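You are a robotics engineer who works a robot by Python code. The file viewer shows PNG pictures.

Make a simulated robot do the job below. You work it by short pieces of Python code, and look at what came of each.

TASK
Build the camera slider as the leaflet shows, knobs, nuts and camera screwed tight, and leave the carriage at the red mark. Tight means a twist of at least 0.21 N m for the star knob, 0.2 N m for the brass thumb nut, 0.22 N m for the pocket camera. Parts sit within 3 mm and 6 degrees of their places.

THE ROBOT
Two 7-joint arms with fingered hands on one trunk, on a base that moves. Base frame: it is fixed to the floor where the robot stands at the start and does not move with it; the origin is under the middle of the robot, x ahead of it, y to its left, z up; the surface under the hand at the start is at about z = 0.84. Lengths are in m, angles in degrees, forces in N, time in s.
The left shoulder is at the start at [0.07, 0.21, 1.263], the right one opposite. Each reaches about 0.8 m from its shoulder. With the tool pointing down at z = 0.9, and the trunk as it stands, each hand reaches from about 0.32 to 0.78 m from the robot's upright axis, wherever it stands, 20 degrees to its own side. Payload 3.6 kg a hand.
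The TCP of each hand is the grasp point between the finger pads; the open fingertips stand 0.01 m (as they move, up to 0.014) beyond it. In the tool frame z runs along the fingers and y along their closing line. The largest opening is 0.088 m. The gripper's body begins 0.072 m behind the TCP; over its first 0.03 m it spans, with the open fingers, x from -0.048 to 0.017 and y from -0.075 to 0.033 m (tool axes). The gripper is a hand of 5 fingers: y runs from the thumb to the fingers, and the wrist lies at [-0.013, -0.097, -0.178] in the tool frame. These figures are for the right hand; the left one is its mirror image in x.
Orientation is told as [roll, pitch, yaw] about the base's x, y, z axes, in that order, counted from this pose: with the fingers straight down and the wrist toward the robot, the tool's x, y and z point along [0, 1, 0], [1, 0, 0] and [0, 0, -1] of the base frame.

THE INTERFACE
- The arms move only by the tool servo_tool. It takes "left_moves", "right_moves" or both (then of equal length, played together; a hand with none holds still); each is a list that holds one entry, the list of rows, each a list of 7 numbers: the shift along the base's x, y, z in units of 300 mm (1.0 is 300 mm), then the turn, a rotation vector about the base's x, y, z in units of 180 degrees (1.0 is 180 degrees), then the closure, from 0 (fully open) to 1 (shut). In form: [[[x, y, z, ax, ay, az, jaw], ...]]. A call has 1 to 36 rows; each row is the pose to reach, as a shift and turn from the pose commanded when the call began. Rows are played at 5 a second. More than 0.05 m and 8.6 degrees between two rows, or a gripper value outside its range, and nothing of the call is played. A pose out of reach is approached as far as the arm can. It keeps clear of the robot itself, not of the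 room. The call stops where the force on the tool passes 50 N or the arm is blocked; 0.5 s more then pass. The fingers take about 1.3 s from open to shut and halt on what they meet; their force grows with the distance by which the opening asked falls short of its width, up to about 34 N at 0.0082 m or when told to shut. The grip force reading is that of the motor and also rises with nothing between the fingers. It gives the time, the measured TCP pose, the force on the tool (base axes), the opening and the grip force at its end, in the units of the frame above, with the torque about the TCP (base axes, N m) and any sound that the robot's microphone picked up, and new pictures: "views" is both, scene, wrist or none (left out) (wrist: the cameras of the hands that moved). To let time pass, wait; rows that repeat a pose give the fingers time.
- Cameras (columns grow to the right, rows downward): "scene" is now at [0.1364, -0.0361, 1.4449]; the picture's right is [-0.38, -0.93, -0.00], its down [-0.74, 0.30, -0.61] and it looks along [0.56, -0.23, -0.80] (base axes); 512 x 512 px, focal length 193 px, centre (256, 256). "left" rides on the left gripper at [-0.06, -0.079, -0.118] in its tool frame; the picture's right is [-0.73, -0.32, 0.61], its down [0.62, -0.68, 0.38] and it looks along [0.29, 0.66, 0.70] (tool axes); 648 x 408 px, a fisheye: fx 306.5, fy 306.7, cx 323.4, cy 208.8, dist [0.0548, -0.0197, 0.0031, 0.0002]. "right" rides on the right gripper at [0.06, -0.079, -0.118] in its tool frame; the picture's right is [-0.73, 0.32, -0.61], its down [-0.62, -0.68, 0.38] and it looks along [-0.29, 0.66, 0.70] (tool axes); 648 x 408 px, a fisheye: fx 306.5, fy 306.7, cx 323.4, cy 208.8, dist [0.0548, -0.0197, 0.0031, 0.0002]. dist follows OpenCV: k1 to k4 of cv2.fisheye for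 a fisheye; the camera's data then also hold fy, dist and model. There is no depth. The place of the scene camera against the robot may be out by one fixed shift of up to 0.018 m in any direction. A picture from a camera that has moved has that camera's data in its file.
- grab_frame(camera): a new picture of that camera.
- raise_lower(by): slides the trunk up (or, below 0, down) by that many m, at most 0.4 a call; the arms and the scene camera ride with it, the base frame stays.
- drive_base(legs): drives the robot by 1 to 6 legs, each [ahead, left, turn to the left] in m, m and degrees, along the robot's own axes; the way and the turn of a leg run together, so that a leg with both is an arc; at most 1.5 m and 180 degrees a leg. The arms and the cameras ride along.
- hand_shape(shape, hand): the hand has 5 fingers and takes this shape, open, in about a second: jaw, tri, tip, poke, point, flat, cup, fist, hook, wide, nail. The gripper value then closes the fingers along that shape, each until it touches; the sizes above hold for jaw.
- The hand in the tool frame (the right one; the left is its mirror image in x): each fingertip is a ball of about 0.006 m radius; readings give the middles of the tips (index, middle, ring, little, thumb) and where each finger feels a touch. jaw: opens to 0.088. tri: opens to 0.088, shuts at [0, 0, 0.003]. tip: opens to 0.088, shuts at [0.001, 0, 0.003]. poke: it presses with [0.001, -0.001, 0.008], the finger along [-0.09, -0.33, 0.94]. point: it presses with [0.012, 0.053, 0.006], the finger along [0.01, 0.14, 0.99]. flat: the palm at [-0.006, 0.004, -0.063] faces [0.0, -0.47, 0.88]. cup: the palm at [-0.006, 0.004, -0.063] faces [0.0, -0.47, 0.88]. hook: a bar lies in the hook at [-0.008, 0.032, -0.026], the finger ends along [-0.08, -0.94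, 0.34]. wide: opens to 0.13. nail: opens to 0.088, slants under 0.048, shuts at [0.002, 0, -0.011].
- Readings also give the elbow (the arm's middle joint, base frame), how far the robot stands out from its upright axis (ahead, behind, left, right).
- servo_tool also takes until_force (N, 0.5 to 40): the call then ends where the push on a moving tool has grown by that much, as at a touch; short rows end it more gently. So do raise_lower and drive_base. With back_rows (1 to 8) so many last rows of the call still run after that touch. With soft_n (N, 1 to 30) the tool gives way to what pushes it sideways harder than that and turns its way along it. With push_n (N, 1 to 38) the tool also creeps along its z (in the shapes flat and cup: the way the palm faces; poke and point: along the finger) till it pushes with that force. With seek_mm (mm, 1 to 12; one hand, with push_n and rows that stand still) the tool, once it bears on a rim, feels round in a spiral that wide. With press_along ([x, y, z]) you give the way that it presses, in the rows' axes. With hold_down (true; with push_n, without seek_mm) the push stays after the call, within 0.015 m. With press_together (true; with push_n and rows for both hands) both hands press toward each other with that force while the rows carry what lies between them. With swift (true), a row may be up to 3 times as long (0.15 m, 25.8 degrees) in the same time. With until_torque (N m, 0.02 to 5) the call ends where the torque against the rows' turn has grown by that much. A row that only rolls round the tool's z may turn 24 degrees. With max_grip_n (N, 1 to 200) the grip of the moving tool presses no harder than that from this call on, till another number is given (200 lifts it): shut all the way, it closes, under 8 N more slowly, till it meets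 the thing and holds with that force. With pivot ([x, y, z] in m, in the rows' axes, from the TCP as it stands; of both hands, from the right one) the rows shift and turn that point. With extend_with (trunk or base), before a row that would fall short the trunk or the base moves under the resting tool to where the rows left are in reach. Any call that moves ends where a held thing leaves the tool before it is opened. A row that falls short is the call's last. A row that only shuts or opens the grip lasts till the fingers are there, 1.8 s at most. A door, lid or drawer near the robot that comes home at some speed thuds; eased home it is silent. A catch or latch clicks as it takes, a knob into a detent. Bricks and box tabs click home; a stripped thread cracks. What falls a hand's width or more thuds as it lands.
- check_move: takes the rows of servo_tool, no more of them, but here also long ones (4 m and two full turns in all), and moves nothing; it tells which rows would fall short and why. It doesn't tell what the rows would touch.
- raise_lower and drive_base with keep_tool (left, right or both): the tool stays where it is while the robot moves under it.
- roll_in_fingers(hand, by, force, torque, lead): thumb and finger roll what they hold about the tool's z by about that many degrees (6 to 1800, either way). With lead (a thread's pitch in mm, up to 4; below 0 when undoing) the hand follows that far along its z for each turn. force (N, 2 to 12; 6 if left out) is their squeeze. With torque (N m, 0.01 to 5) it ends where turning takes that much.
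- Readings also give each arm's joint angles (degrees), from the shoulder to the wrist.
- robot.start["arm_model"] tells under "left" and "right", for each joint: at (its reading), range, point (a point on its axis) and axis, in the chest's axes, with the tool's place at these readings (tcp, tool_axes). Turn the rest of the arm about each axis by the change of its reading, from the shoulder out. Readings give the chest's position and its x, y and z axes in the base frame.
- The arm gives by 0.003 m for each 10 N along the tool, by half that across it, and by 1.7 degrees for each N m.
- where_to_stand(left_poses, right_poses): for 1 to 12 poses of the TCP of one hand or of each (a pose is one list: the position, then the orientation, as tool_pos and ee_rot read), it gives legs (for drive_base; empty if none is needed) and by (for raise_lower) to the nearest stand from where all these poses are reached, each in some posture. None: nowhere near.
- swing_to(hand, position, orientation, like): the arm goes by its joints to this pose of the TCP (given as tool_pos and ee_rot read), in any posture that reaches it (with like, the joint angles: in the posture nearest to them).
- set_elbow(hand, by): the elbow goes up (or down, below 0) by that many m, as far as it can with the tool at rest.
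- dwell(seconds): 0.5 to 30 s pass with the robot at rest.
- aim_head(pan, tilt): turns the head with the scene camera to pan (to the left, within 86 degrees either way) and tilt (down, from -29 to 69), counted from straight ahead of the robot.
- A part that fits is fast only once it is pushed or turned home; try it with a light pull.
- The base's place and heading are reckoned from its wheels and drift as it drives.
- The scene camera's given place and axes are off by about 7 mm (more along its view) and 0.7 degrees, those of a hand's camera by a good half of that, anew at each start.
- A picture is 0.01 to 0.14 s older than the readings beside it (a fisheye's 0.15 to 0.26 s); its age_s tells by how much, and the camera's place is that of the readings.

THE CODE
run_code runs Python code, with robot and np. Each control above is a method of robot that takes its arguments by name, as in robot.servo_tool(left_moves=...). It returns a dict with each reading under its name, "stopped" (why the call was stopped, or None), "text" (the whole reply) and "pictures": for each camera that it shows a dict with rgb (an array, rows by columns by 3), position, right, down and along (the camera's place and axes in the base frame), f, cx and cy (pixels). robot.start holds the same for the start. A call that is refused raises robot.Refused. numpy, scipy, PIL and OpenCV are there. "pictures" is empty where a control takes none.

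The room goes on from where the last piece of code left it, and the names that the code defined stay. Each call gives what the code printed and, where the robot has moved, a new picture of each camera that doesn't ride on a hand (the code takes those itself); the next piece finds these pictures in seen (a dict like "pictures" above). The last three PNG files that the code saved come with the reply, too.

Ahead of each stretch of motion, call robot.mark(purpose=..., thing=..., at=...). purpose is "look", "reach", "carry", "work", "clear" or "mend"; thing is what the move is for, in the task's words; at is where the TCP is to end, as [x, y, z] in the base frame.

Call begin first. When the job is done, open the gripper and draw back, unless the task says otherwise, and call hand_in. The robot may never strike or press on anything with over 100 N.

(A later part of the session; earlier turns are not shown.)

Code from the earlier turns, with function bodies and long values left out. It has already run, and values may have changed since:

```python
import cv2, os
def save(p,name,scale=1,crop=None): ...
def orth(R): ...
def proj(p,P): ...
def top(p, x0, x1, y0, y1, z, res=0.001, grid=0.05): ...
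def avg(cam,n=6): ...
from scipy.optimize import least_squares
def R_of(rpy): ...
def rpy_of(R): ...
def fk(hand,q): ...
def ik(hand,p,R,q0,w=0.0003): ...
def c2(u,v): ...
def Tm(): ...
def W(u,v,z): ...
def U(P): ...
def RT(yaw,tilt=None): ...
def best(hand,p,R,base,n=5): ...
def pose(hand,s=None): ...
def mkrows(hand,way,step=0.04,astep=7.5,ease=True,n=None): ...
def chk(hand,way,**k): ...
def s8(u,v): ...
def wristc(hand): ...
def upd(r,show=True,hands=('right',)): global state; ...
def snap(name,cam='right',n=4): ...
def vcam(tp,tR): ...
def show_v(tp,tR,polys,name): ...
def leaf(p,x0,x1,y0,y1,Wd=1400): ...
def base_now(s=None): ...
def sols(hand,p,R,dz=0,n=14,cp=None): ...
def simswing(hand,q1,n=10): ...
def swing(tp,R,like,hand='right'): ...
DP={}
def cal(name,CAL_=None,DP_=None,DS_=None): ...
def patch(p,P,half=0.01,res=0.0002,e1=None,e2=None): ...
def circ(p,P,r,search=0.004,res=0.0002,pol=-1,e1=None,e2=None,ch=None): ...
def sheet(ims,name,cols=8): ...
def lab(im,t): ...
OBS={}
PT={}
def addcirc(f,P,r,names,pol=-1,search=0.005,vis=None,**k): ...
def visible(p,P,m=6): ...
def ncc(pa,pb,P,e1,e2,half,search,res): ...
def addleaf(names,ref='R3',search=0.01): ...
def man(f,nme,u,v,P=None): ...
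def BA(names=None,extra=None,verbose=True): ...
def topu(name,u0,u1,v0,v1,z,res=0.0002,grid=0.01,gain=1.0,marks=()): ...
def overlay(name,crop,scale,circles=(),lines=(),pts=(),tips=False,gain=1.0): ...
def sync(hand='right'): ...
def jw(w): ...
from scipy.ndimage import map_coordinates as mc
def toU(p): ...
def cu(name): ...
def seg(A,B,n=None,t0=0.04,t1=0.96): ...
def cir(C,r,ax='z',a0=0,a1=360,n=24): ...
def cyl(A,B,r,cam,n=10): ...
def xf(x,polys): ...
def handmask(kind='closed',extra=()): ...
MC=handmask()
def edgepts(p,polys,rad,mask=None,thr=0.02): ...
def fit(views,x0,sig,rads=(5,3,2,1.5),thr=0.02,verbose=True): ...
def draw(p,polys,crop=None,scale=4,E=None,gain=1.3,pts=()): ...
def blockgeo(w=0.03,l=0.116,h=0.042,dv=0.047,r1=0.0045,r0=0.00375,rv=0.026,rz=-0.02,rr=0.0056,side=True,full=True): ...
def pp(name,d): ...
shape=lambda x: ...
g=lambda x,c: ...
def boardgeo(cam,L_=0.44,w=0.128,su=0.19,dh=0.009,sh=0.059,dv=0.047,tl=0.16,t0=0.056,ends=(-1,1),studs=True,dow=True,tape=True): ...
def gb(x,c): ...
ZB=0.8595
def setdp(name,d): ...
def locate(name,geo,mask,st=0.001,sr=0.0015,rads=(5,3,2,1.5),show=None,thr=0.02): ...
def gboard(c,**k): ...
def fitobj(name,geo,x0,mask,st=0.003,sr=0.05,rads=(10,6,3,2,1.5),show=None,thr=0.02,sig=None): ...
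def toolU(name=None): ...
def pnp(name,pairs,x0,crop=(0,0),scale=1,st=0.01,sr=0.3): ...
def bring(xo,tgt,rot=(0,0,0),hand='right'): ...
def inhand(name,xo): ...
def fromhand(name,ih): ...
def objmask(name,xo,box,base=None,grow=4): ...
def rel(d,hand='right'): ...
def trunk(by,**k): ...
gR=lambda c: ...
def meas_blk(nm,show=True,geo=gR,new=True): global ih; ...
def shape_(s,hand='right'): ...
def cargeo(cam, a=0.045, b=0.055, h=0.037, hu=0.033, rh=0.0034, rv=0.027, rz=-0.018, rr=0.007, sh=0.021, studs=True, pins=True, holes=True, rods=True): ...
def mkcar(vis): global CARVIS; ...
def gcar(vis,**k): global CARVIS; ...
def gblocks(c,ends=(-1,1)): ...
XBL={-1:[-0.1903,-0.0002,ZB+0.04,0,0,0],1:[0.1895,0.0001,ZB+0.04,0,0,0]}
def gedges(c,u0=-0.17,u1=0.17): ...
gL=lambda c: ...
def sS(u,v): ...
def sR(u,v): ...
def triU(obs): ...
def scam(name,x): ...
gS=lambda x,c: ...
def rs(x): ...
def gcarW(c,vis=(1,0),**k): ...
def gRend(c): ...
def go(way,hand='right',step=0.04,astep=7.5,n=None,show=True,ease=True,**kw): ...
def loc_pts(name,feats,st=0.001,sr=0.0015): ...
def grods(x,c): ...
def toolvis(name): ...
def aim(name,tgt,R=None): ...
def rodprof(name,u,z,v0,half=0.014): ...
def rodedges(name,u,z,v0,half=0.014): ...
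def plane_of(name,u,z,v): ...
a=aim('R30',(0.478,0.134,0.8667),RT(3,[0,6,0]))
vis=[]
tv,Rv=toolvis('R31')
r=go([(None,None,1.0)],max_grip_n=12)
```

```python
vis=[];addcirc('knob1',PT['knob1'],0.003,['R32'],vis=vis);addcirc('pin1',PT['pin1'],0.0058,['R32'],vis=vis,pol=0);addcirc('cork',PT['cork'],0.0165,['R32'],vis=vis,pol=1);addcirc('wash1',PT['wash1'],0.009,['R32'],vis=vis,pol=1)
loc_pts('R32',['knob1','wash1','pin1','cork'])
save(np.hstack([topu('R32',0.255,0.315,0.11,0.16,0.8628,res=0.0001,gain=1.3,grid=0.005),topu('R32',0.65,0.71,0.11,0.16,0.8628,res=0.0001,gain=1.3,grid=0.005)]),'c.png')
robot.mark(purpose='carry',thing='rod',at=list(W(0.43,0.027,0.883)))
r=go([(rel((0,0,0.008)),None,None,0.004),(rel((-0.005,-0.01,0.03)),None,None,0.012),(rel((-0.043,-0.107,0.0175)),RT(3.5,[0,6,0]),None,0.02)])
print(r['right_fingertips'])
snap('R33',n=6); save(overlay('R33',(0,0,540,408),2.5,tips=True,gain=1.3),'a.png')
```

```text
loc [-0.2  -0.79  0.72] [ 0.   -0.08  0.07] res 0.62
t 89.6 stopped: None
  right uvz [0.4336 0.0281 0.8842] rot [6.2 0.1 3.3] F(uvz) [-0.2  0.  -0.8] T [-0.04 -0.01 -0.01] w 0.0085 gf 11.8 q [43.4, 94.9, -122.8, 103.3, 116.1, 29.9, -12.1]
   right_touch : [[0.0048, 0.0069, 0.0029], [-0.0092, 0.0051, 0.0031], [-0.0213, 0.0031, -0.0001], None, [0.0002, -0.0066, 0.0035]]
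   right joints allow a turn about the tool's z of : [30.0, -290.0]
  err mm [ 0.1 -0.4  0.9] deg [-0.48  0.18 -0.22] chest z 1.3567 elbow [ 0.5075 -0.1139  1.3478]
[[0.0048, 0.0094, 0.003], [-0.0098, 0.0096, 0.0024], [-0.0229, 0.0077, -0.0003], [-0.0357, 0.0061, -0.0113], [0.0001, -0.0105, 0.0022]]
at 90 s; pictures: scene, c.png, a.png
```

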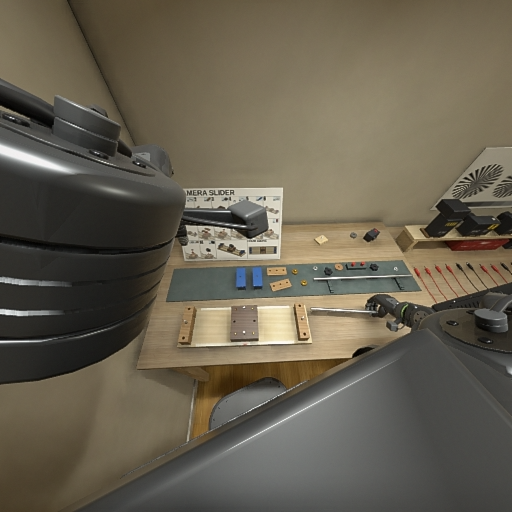

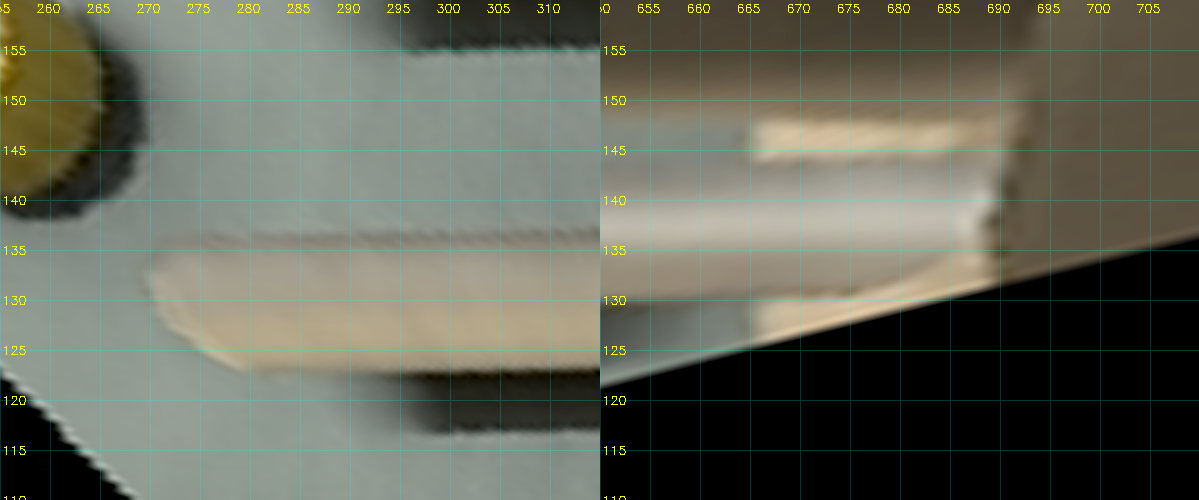

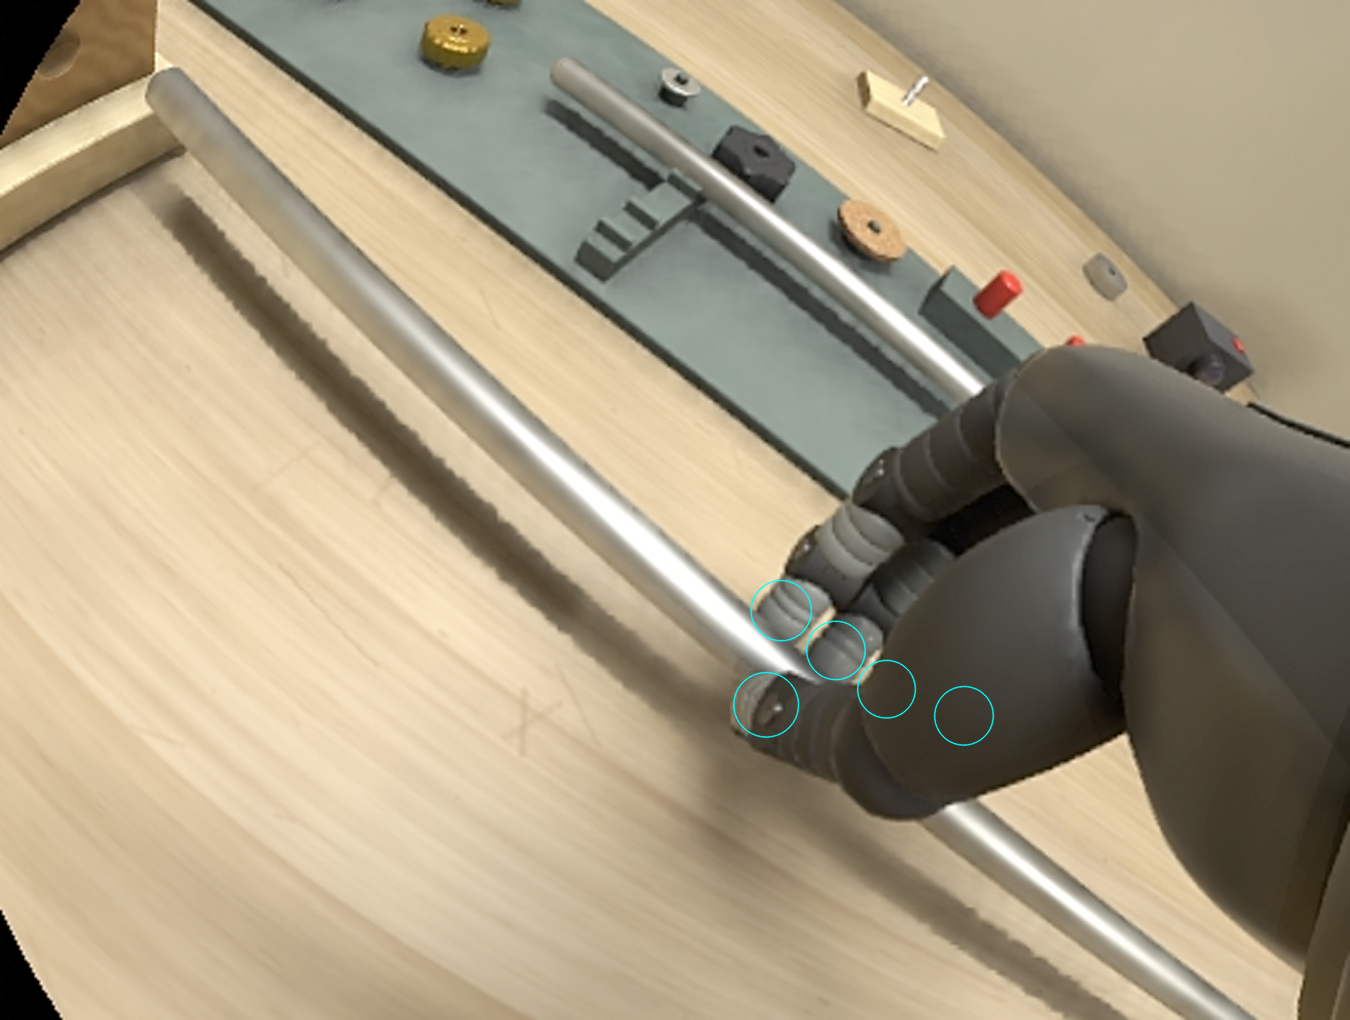

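```python
ZT=0.8415; ZM=0.8445
def addstd(n,feats=('knob1','pin1','cork','wash1','nut2')):
    vis=[]; ok=[]
    par={'knob1':(0.003,-1),'pin1':(0.0058,0),'cork':(0.0165,1),'wash1':(0.009,1),'nut2':(0.003,-1),'nut1':(0.003,-1)}
    for f in feats:
        if visible(cal(n),PT[f],8): addcirc(f,PT[f],par[f][0],[n],vis=vis,pol=par[f][1],search=0.006); ok.append(f)
    return ok,vis
def gface(c):
    x=XBL[1]; a=x[0]+0.015
    return [seg((a,-0.058,ZB),(a,0.058,ZB),30),seg((a,0.058,ZB),(a,0.058,ZB+0.04),10),seg((0.2197,-0.0645,ZB),(0.2197,0.0645,ZB),30),cir((a,x[1]+0.027,ZB+0.02),0.0066,'u'),cir((a,x[1]-0.027,ZB+0.02),0.0066,'u'),seg((a,-0.058,ZB+0.04),(a,0.058,ZB+0.04),30)]
def loc_mix(name,geo,mask,feats,st=0.001,sr=0.0015,rads=(6,3,2,1.5),show=None):
    DP.pop(name,None); P=np.array([U(PT[f]) for f in feats]).reshape(-1,3); Q=np.array([OBS[(f,name)] for f in feats]).reshape(-1,2); x=np.zeros(6)
    for rad in (None,)+tuple(rads):
        if rad is not None: p=pp(name,x); E=edgepts(p,geo(p['position']),rad,mask)
        def res(x):
            p=pp(name,x); o=[x/np.array([st]*3+[sr]*3)]
            if len(P): o.append(((proj(p,P)-Q)/0.5).ravel())
            if rad is not None: o.append(((proj(p,np.concatenate(geo(p['position'])))-E[0])*E[1]).sum(1)[E[2]]/0.8)
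            return np.concatenate(o)
        s=least_squares(res,x,x_scale=0.001,loss='soft_l1'); x=s.x
    setdp(name,x); print(' loc',(x[:3]*1000).round(2),np.degrees(x[3:]).round(2),'n',E[2].sum(),'pts res',(np.abs(s.fun[6:6+2*len(P)])*0.5).round(1))
    if show: p=cu(name); save(draw(p,geo(p['position']),E=E,crop=(0,0,200,160),scale=6),show)
def rodmask(name,A,B,base,w=0.009):
    p=cu(name); M=base.copy(); P=np.linspace(A,B,60); uv=proj(p,P); d=np.linalg.norm(P-p['position'],axis=1)
    for q,dd in zip(uv,d):
        if -50<q[0]<700 and -50<q[1]<460: cv2.circle(M,(int(q[0]),int(q[1])),int(w/dd*320)+2,1,-1)
    return M
ok,vis=addstd('R33')
loc_mix('R33',gface,rodmask('R33',(0.225,0.045,0.88),(0.43,0.028,0.88),MC),ok,show='b.png')
print(toolvis('R33')[0],toolU()[0],cu('R33')['position'])
save(np.vstack([topu('R33',0.2,0.62,-0.02,0.07,ZT,res=0.0003,gain=1.0),topu('R33',0.2,0.62,0.0,0.07,0.88,res=0.0003,gain=1.0),topu('R33',0.2,0.62,0.13,0.20,ZM,res=0.0003,gain=1.3)]),'a.png')
```

```text
loc [-0.24 -1.22  1.12] [ 0.1  -0.31  0.08] n 26 pts res [0.3 0.1 1.2 0.1 2.  0.7 0.3 0.2 0.2 0.1]
[0.4358 0.0277 0.8845] [0.4336 0.0281 0.8842] [ 0.394  -0.052   1.0033]
at 90 s; pictures: b.png, a.png
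```

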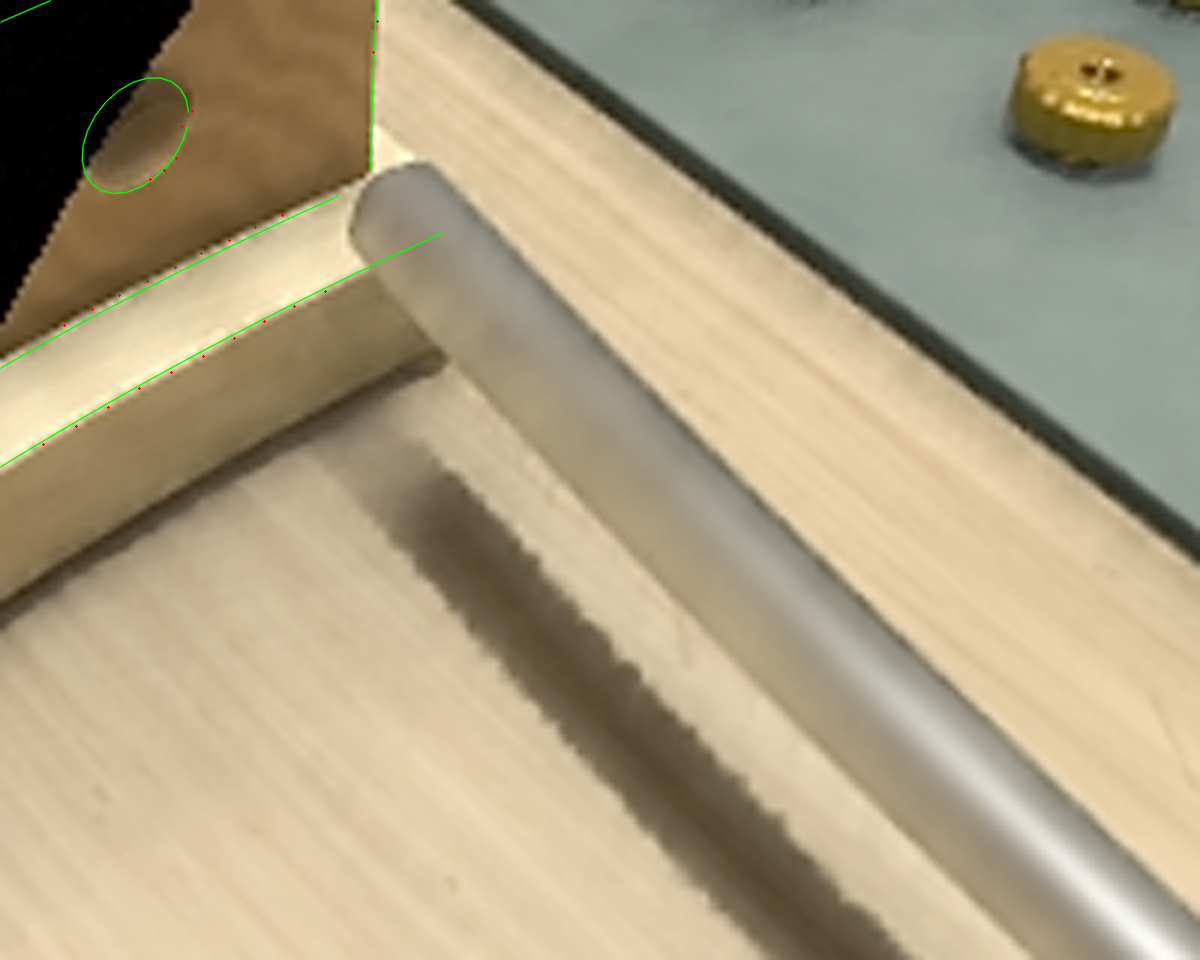

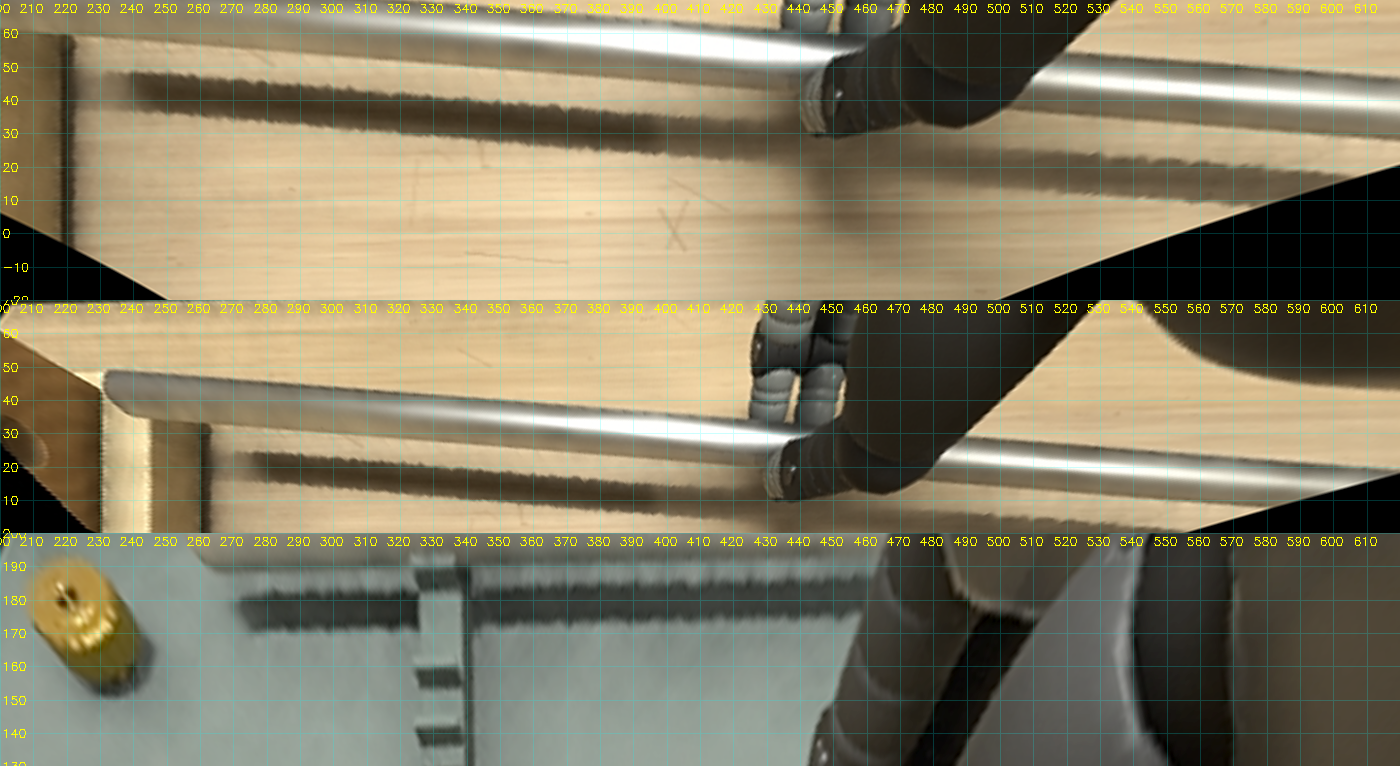

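```python
def strip(name,u,z,v0,half,wu=0.004):
    p=cu(name); vs=np.arange(v0-half,v0+half,0.0001); P=np.stack(np.broadcast_arrays(np.linspace(u-wu,u+wu,9)[:,None],vs[None],z),-1)
    uv=proj(p,P); im=np.stack([mc(p['rgb'][...,c].astype(float),[uv[...,1],uv[...,0]],order=1) for c in range(3)],-1).mean(0)
    ok=(uv[...,0].min()>1)&(uv[...,1].min()>1)&(uv[...,1].max()<406)&(np.hypot(uv[...,0]-323.4,uv[...,1]-208.8).max()<355)
    return vs,cv2.GaussianBlur(im,(1,0),sigmaX=0.01,sigmaY=3),ok
def robline(us,vs):
    us=np.array(us);vs=np.array(vs); c=np.polyfit(us,vs,1)
    s=least_squares(lambda c:(np.polyval(c,us)-vs)*1000,c,loss='cauchy',f_scale=0.3); return s.x,np.median(np.abs(s.fun))
def rod_measure(name,us,guess,sguess=None,zs=ZT,z0=0.88,ush=None,verbose=True):
    """guess: polyline coeffs of the apparent v(u) on plane z0"""
    p=cu(name); c=p['position']; mids=[];uu=[];wd=[]
    for u in us:
        v0=np.polyval(guess,u); vs,im,ok=strip(name,u,z0,v0,0.012)
        if not ok: continue
        ch=(im[:,0]-im[:,2])/im.sum(1); lum=np.log(im.mean(1)); g=np.gradient(lum); 
        lo=(vs-v0>-0.011)&(vs-v0<-0.0045); hi=(vs-v0>0.0045)&(vs-v0<0.011)
        e0=vs[lo][g[lo].argmin()]; e1=vs[hi][g[hi].argmax()]
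        a0,a1=np.arctan2(e0-c[1],c[2]-z0),np.arctan2(e1-c[1],c[2]-z0)
        mids.append(c[1]+np.tan((a0+a1)/2)*(c[2]-z0)); uu.append(u); wd.append(np.sin((a1-a0)/2)*np.hypot(mids[-1]-c[1],c[2]-z0))
    cr,e=robline(uu,mids)
    sg=sguess if sguess is not None else guess; sm=[];su=[]
    for u in (ush if ush is not None else us):
        v0=np.polyval(sg,u); vs,im,ok=strip(name,u,zs,v0,0.012)
        if not ok: continue
        g=np.gradient(np.log(im.mean(1))); lo=(vs<v0-0.001); hi=(vs>v0+0.001)
        sm.append((vs[lo][g[lo].argmin()]+vs[hi][g[hi].argmax()])/2); su.append(u)
    cs,e2=robline(su,sm)
    if verbose: print(' rod app slope %.4f (res %.2f, r %.2f)  shadow slope %.4f (res %.2f)'%(cr[0],e,np.median(wd)*1000,cs[0],e2))
    return cr,cs
def rod3d(name,cr,cs,z0=0.88,zg=0.0035):
    p=cu(name); c=p['position']; tv,Rv=toolvis(name); G=tv+Rv@np.array([0,-0.0003,zg])
    n=np.cross(np.array([0.2,np.polyval(cr,0.2),z0])-c,np.array([0.6,np.polyval(cr,0.6),z0])-c); n/=np.linalg.norm(n)
    off=(G-c)@n; G=G-n*off; dv=cs[0]; dz=-(n[0]+n[1]*dv)/n[2]; d=np.array([1,dv,dz]); d/=np.linalg.norm(d)
    print(' grip',(G*1000).round(1),'off plane %.1f'%(off*1000),'shadow-rod %.1f'%((np.polyval(cs,G[0])-G[1])*1000),'yaw %.2f pitch %.2f'%(np.degrees(d[1]),np.degrees(d[2])))
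    return G,d
us=list(np.arange(0.26,0.42,0.008))+list(np.arange(0.50,0.58,0.008))
cr,cs=rod_measure('R33',us,np.polyfit([0.245,0.435],[0.042,0.028],1),np.polyfit([0.245,0.435],[0.0425,0.0265],1),ush=list(np.arange(0.25,0.40,0.008))+list(np.arange(0.50,0.56,0.008)))
G,d=rod3d('R33',cr,cs)
def rodgeo(tip,d,c,L_=0.408,ch=0.0015):
    e1=np.cross(d,[0,0,1.]);e1/=np.linalg.norm(e1);e2=np.cross(d,e1); a=np.linspace(0,2*np.pi,40)[:,None]
    return cyl(tip+d*ch,tip+d*L_,0.006,c,80)+[tip+(0.006-ch)*(np.cos(a)*e1+np.sin(a)*e2),tip+d*ch+0.006*(np.cos(a)*e1+np.sin(a)*e2)]
print('R32 tool',toolvis('R32')[0])
LT=0.2025
tip=G-d*LT; print(tip)
save(draw(cu('R33'),rodgeo(tip,d,cu('R33')['position']),crop=(20,0,160,110),scale=8),'a.png')
p=cu('R32'); d2=np.array([1,0.02,0]); t2=np.array([toolvis('R32')[0][0]-LT,0.1296,0.8628]); save(draw(p,rodgeo(t2,d2,p['position']),crop=(10,10,150,120),scale=8),'b.png')
```

```text
rod app slope -0.0788 (res 0.03, r 5.81)  shadow slope -0.0869 (res 0.09)
 grip [435.4  26.1 880.1] off plane -1.5 shadow-rod -0.1 yaw -4.96 pitch 0.70
R32 tool [0.4785 0.135  0.8661]
[0.2336 0.0436 0.8777]
at 90 s; pictures: a.png, b.png
```

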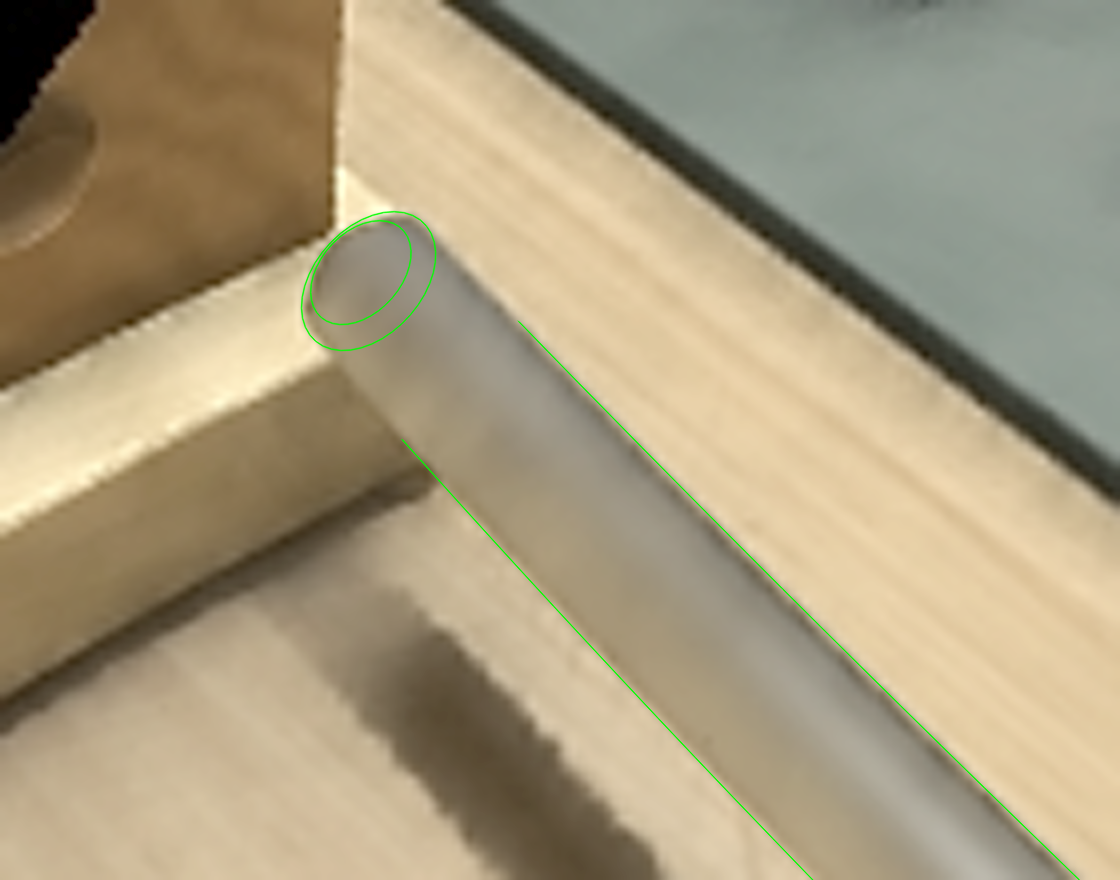

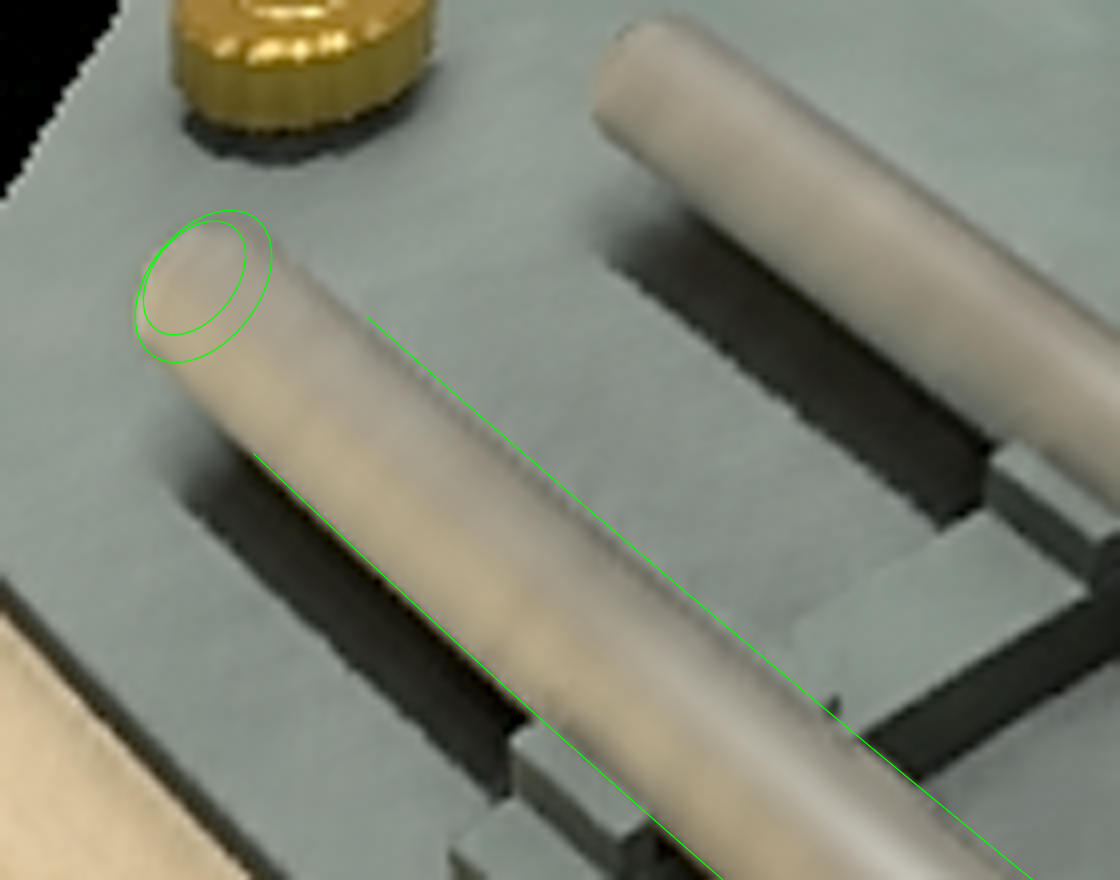

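```python
def rodpose(G,d):
    rv=np.cross([1,0,0],d); return np.r_[G-d*LT,rv/np.linalg.norm(rv)*np.arcsin(np.linalg.norm(rv))]
xo=rodpose(G,d)
r=go([bring(xo,(0.2105,0.0271,0.8795))],step=0.008,astep=1.5)
def meas_rod(nm,vh,us,ush,new=True,zs=ZT):
    if new: snap(nm,n=6)
    ok,vis=addstd(nm); tv=toolvis(nm)[0]
    loc_mix(nm,gface,rodmask(nm,(tv[0]-LT,vh,0.8795),(tv[0],vh,0.8795),MC),ok)
    cr,cs=rod_measure(nm,us,[0,vh],ush=ush,zs=zs); G,d=rod3d(nm,cr,cs); xo=rodpose(G,d); print(' tip',(xo[:3]*1000).round(1))
    p=cu(nm); save(draw(p,rodgeo(xo[:3],d,p['position'])+gface(0),crop=(0,0,160,130),scale=7),'a.png'); return xo,G,d
xo,G,d=meas_rod('R34',0.027,list(np.arange(0.26,0.39,0.006))+list(np.arange(0.48,0.56,0.008)),list(np.arange(0.235,0.38,0.006))+list(np.arange(0.48,0.54,0.008)))
save(np.vstack([topu('R34',0.18,0.60,-0.01,0.06,ZT,res=0.0003,gain=1.0),topu('R34',0.18,0.60,0.0,0.06,0.8795,res=0.0003,gain=1.0)]),'b.png')
```

```text
t 90.9 stopped: None
  right uvz [0.411  0.0305 0.8827] rot [ 6.7 -0.3  8. ] F(uvz) [0.2 1.  0.2] T [-0.02 -0.03 -0.03] w 0.0085 gf 12.5 q [43.4, 94.1, -121.8, 104.9, 115.0, 29.1, -15.2]
   right_touch : [[0.0048, 0.0075, 0.0026], [-0.0094, 0.0053, 0.0026], [-0.0223, 0.0033, 0.0017], None, [0.0003, -0.005, 0.0027]]
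   right joints allow a turn about the tool's z of : [30.0, -290.0]
  err mm [-0.   1.2 -0. ] deg [-0.14 -0.   -0.48] chest z 1.3567 elbow [ 0.504  -0.1112  1.3431]
 loc [ 0.64 -0.85  0.06] [ 0.03 -0.21 -0.03] n 45 pts res [0.2 0.2 2.2 0.7 0.3 0.2 0.  0.1]
 rod app slope -0.0047 (res 0.02, r 5.80)  shadow slope -0.0073 (res 0.05)
 grip [413.9  27.1 879. ] off plane -1.5 shadow-rod -0.6 yaw -0.42 pitch 0.22
 tip [211.4  28.6 878.2]
at 91 s; pictures: scene, a.png, b.png
```

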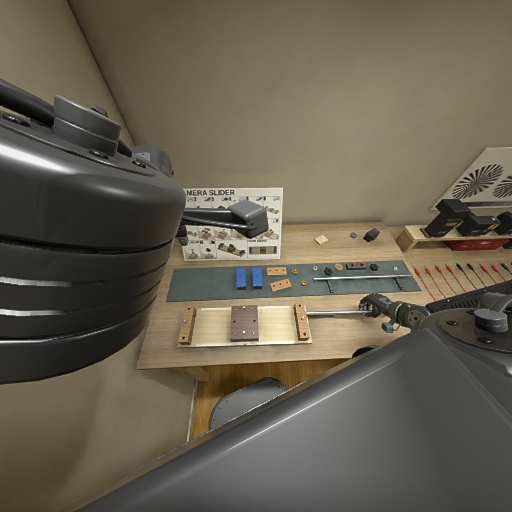

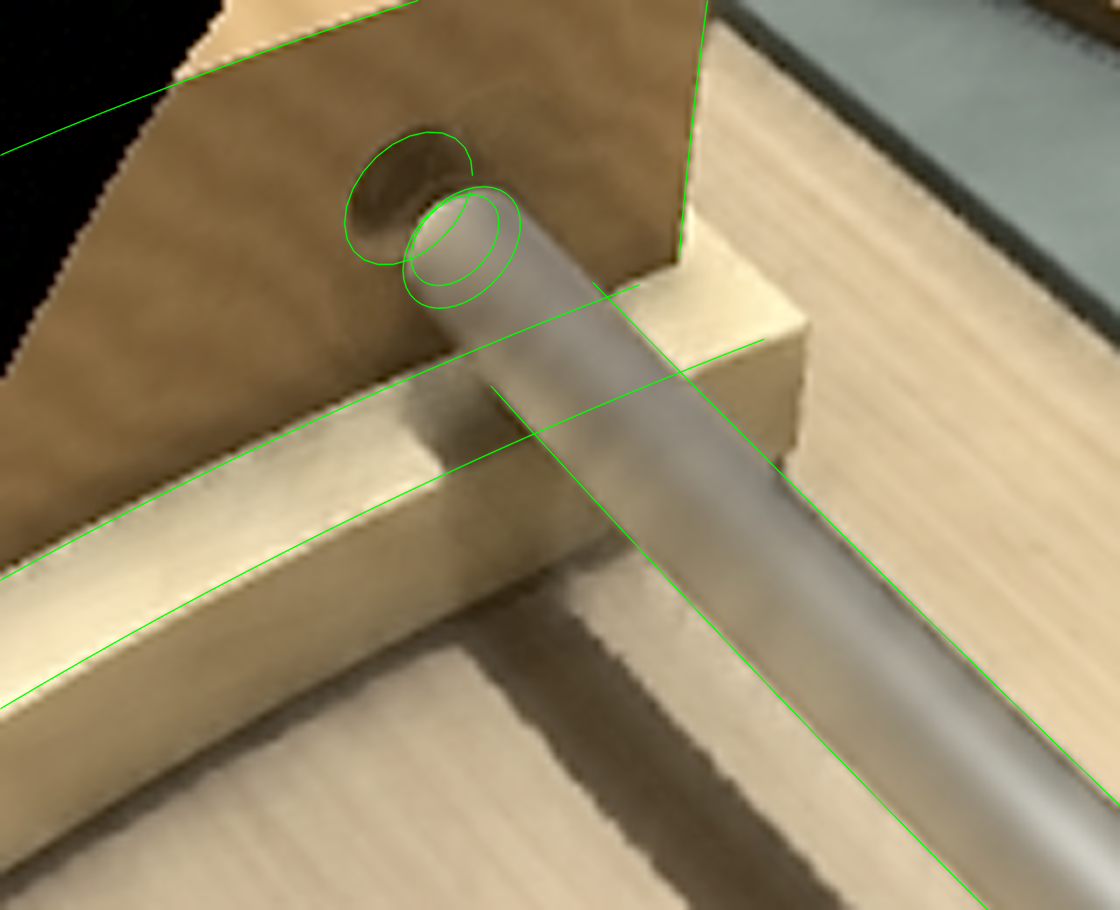

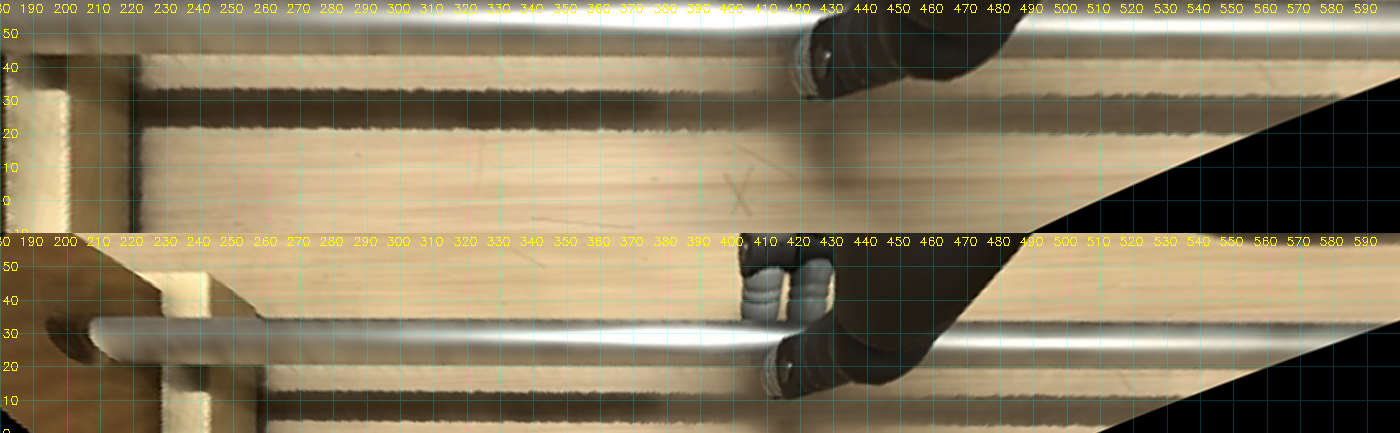

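```python
robot.mark(purpose='work',thing='rod, through end block and carriage',at=list(W(0.232,0.03,0.883)))
a=bring(xo,(0.2085,0.0273,0.8797)); b=bring(xo,(0.196,0.0273,0.8797)); c_=bring(xo,(0.165,0.0273,0.8797))
r=go([a+(None,0.0015),b+(None,0.002),c_+(None,0.005)],until_force=2.5)
snap('R35'); save(overlay('R35',(0,0,400,300),3,gain=1.2),'a.png')
```

```text
t 94.8 stopped: None
  right uvz [0.3644 0.0297 0.8836] rot [ 7.2 -0.2  8.5] F(uvz) [-0.2  0.2  0. ] T [-0.01 -0.    0.02] w 0.0085 gf 12.8 q [43.0, 91.7, -119.6, 111.0, 128.5, 31.9, -29.3]
   right_touch : [[0.0052, 0.0063, 0.0032], [-0.0084, 0.0045, 0.0037], [-0.022, 0.0027, 0.0015], None, [0.0, -0.006, 0.0031]]
   right joints allow a turn about the tool's z of : [30.0, -290.0]
  err mm [-0.2  0.2  0.2] deg [-0.31  0.25 -0.4 ] chest z 1.3567 elbow [ 0.4988 -0.0994  1.3351]
at 95 s; pictures: scene, a.png
```

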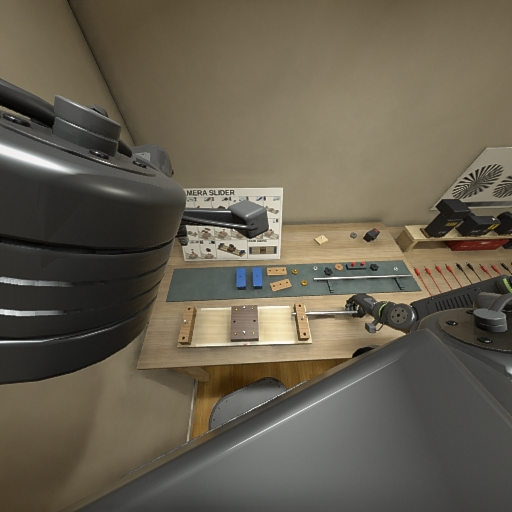

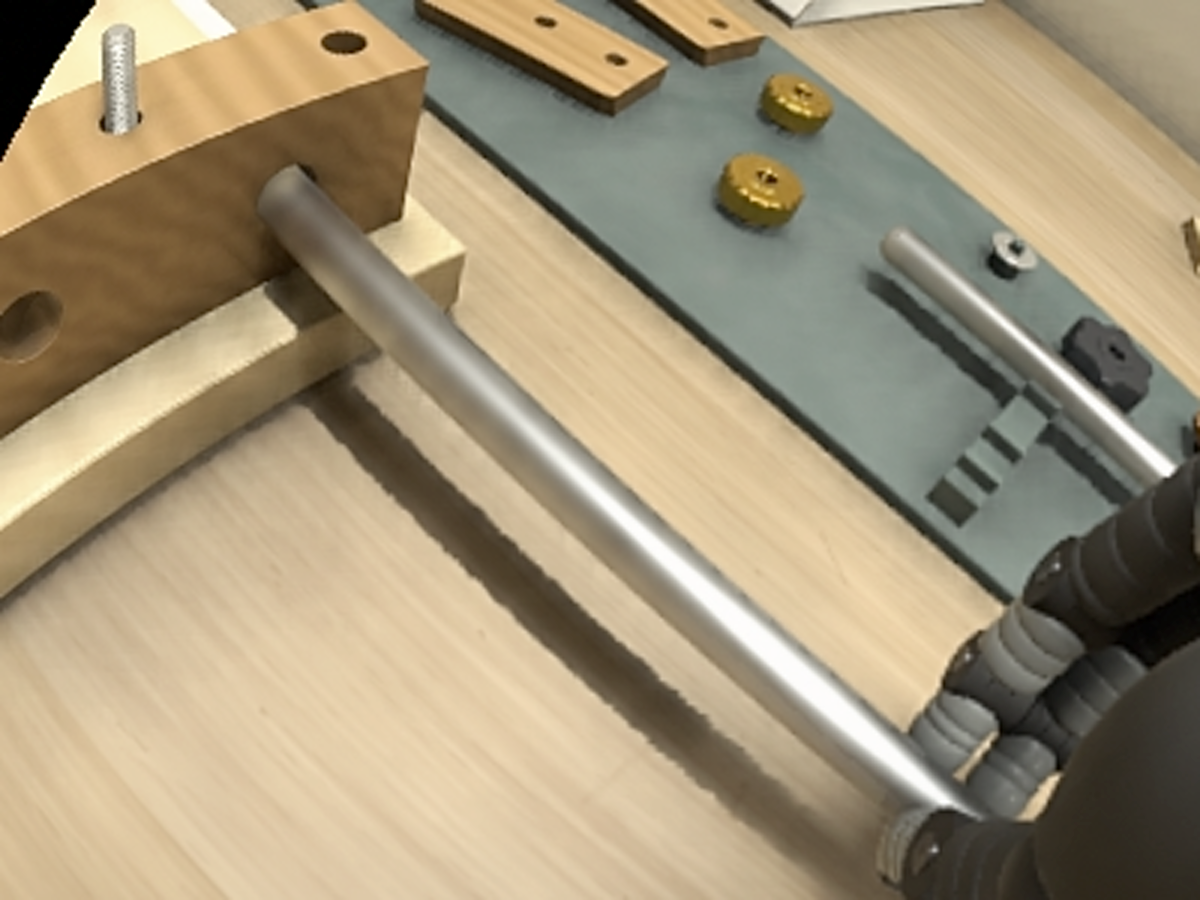

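```python
r=go([(rel((-0.112,0,0)),None,None,0.005)],until_force=3)
snap('R36',n=6)
gmid=lambda c:gRend(c)+gcarW(c,studs=False)
tv=toolvis('R36')[0]
loc_mix('R36',gmid,rodmask('R36',(tv[0]-LT,0.027,0.8795),(tv[0],0.027,0.8795),MC),[])
tv=toolvis('R36')[0]; print(tv)
p=cu('R36'); save(draw(p,gmid(p['position'])+rodgeo(np.array([tv[0]-LT,0.0271,0.8795]),np.array([1,0,0.]),p['position']),crop=(0,0,400,330),scale=3),'a.png')
save(np.vstack([topu('R36',0.02,0.42,-0.01,0.06,ZB,res=0.0003,gain=1.0),topu('R36',0.02,0.42,0.0,0.06,0.8795,res=0.0003,gain=1.0)]),'b.png')
```

```text
t 100.1 stopped: None
  right uvz [0.2541 0.0287 0.8836] rot [ 7.2 -0.3  8.6] F(uvz) [-0.6  1.9 -0.1] T [ 0.01  0.01 -0.02] w 0.0084 gf 11.9 q [43.7, 80.4, -116.2, 121.4, 152.3, 47.0, -51.2]
   right_touch : [[0.0047, 0.0071, 0.003], [-0.0076, 0.0052, 0.0039], [-0.0221, 0.0028, 0.0016], None, [-0.0008, -0.0059, 0.0029]]
   right joints allow a turn about the tool's z of : [10.0, -40.0]
  err mm [ 1.5 -0.8  0.2] deg [-0.21  0.27 -0.3 ] chest z 1.3567 elbow [ 0.4796 -0.0637  1.2932]
 loc [ 0.49 -0.98 -0.85] [-0.06  0.01 -0.  ] n 201 pts res []
[0.2551 0.0287 0.8817]
at 100 s; pictures: scene, a.png, b.png
```

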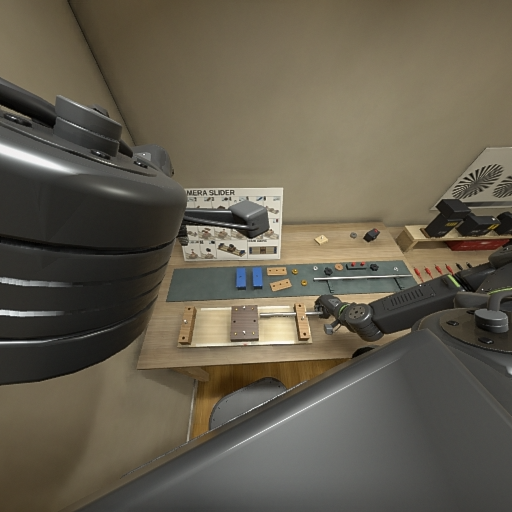

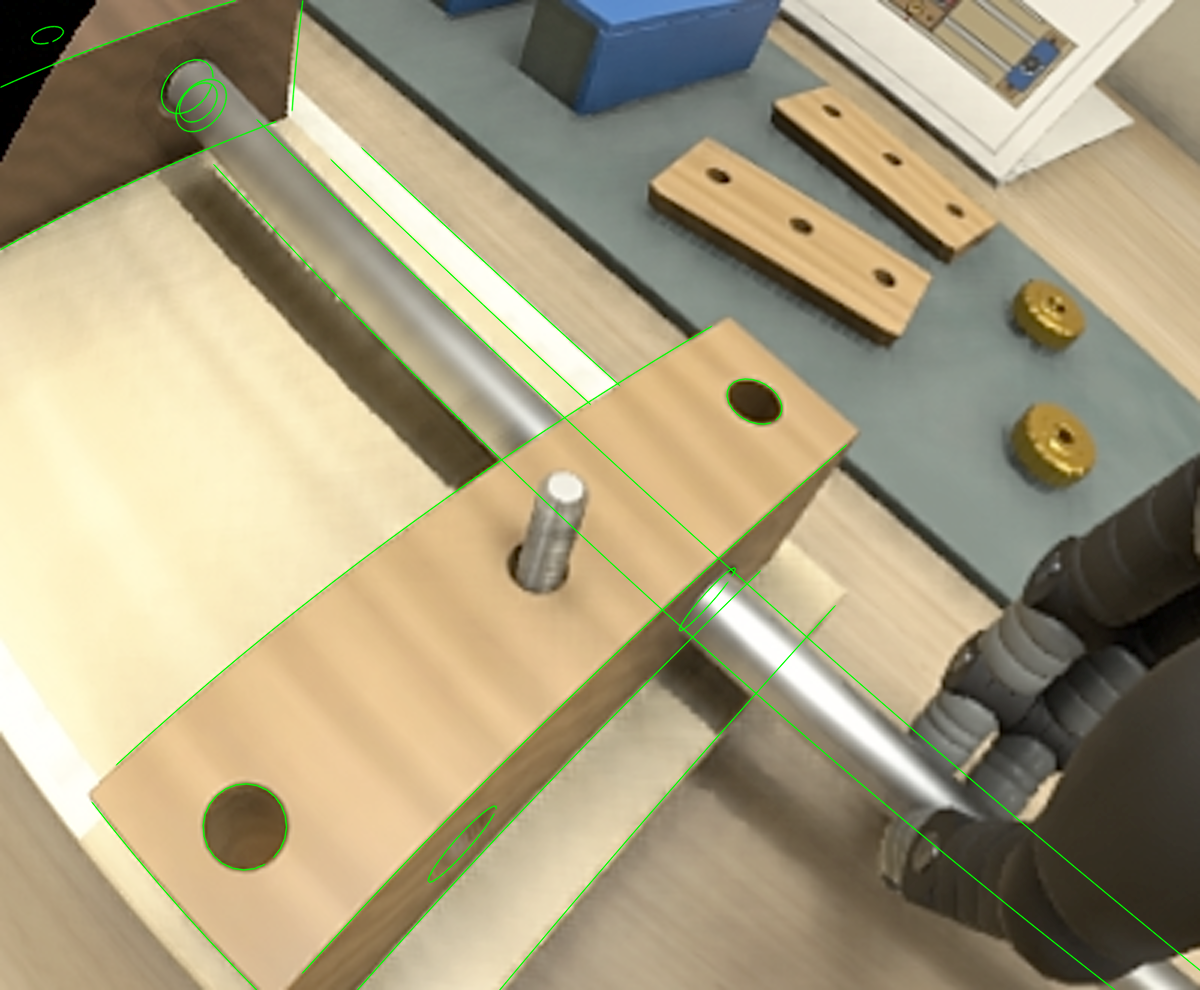

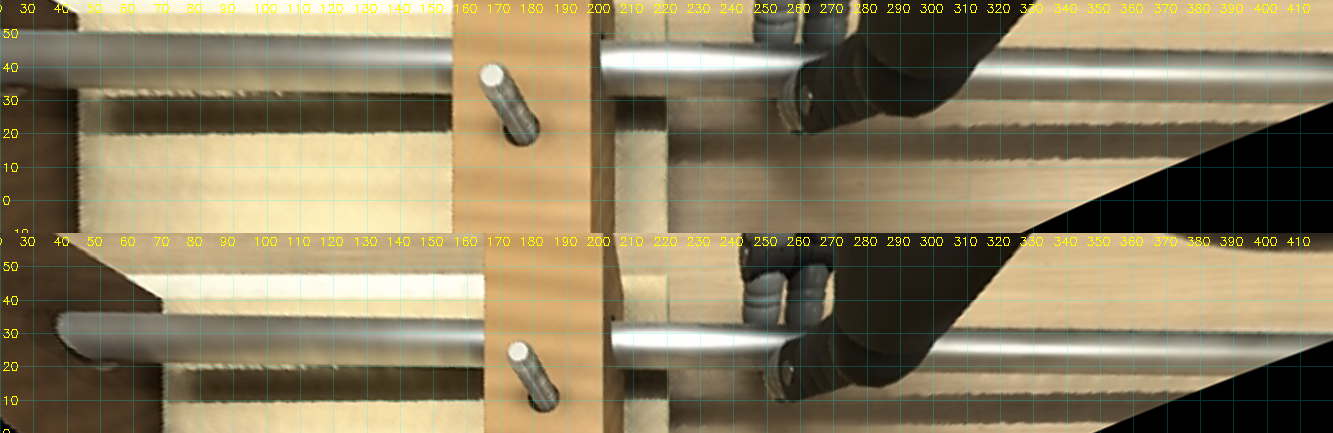

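```python
def rod_in(name,vh,us,ush,guess,sguess):
    cr,cs=rod_measure(name,us,guess,sguess,zs=ZB,z0=0.8795,ush=ush); c=cu(name)['position']
    out=[]
    for u in (0.05,0.19):
        v=np.polyval(cs,u)+0.0003; z=c[2]-(c[2]-0.8795)*(v-c[1])/(np.polyval(cr,u)-c[1]); out.append([u,v,z])
    out=np.array(out); print((out*1000).round(1)); return out
L2=rod_in('R36',0.027,list(np.arange(0.08,0.16,0.006))+list(np.arange(0.31,0.40,0.008)),list(np.arange(0.065,0.15,0.005))+[0.211,0.213],np.polyfit([0.08,0.4],[0.0295,0.025],1),[0,0.026])
d=L2[1]-L2[0]; d/=np.linalg.norm(d); print(np.degrees(d[1:]))
def linepose(P,d):
    rv=np.cross([1,0,0],d); return np.r_[P,rv/np.linalg.norm(rv)*np.arcsin(np.linalg.norm(rv))]
xo=linepose(L2[1],d)
r=go([bring(xo,(0.191,0.0272,0.8795),(0,0,np.degrees((0.0272-0.0279)/0.145)))],step=0.002,astep=0.8)
snap('R37',n=6); tv=toolvis('R37')[0]
loc_mix('R37',gmid,rodmask('R37',(tv[0]-LT,0.027,0.8795),(tv[0],0.027,0.8795),MC),[]); tv=toolvis('R37')[0]; print(tv)
L2=rod_in('R37',0.027,list(np.arange(0.08,0.16,0.006))+list(np.arange(0.31,0.40,0.008)),list(np.arange(0.065,0.15,0.005))+[0.211,0.213],[0,0.027],[0,0.027])
p=cu('R37'); save(draw(p,gmid(p['position'])+rodgeo(np.array([tv[0]-LT,0.0278,0.8793]),np.array([1,0,0.]),p['position']),crop=(0,0,200,160),scale=6,gain=1.6),'a.png')
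```

```text
rod app slope -0.0143 (res 0.06, r 5.62)  shadow slope 0.0101 (res 0.15)
[[ 50.   25.7 883.6]
 [190.   27.2 878.5]]
[ 0.578  -2.0661]
t 101.2 stopped: None
  right uvz [0.2552 0.0285 0.8867] rot [ 5.  -0.2  8. ] F(uvz) [-0.4  0.4 -0.1] T [-0.    0.01  0.  ] w 0.0082 gf 12.0 q [44.1, 80.3, -116.2, 122.9, 155.2, 49.8, -54.5]
   right_touch : [[0.0041, 0.007, 0.0045], [-0.0091, 0.0046, 0.004], [-0.023, 0.0028, 0.0011], None, [-0.0005, -0.0057, 0.0041]]
   right joints allow a turn about the tool's z of : [10.0, -40.0]
  err mm [ 1.8 -0.1 -0. ] deg [ 0.02  0.14 -0.05] chest z 1.3567 elbow [ 0.4739 -0.0637  1.2927]
 loc [0.86 0.48 0.33] [-0.32  0.29 -0.15] n 194 pts res []
[0.2555 0.0275 0.8854]
 rod app slope 0.0088 (res 0.07, r 6.36)  shadow slope -0.0010 (res 0.03)
[[ 50.   26.4 876.5]
 [190.   26.3 878.7]]
at 101 s; pictures: scene, a.png
```

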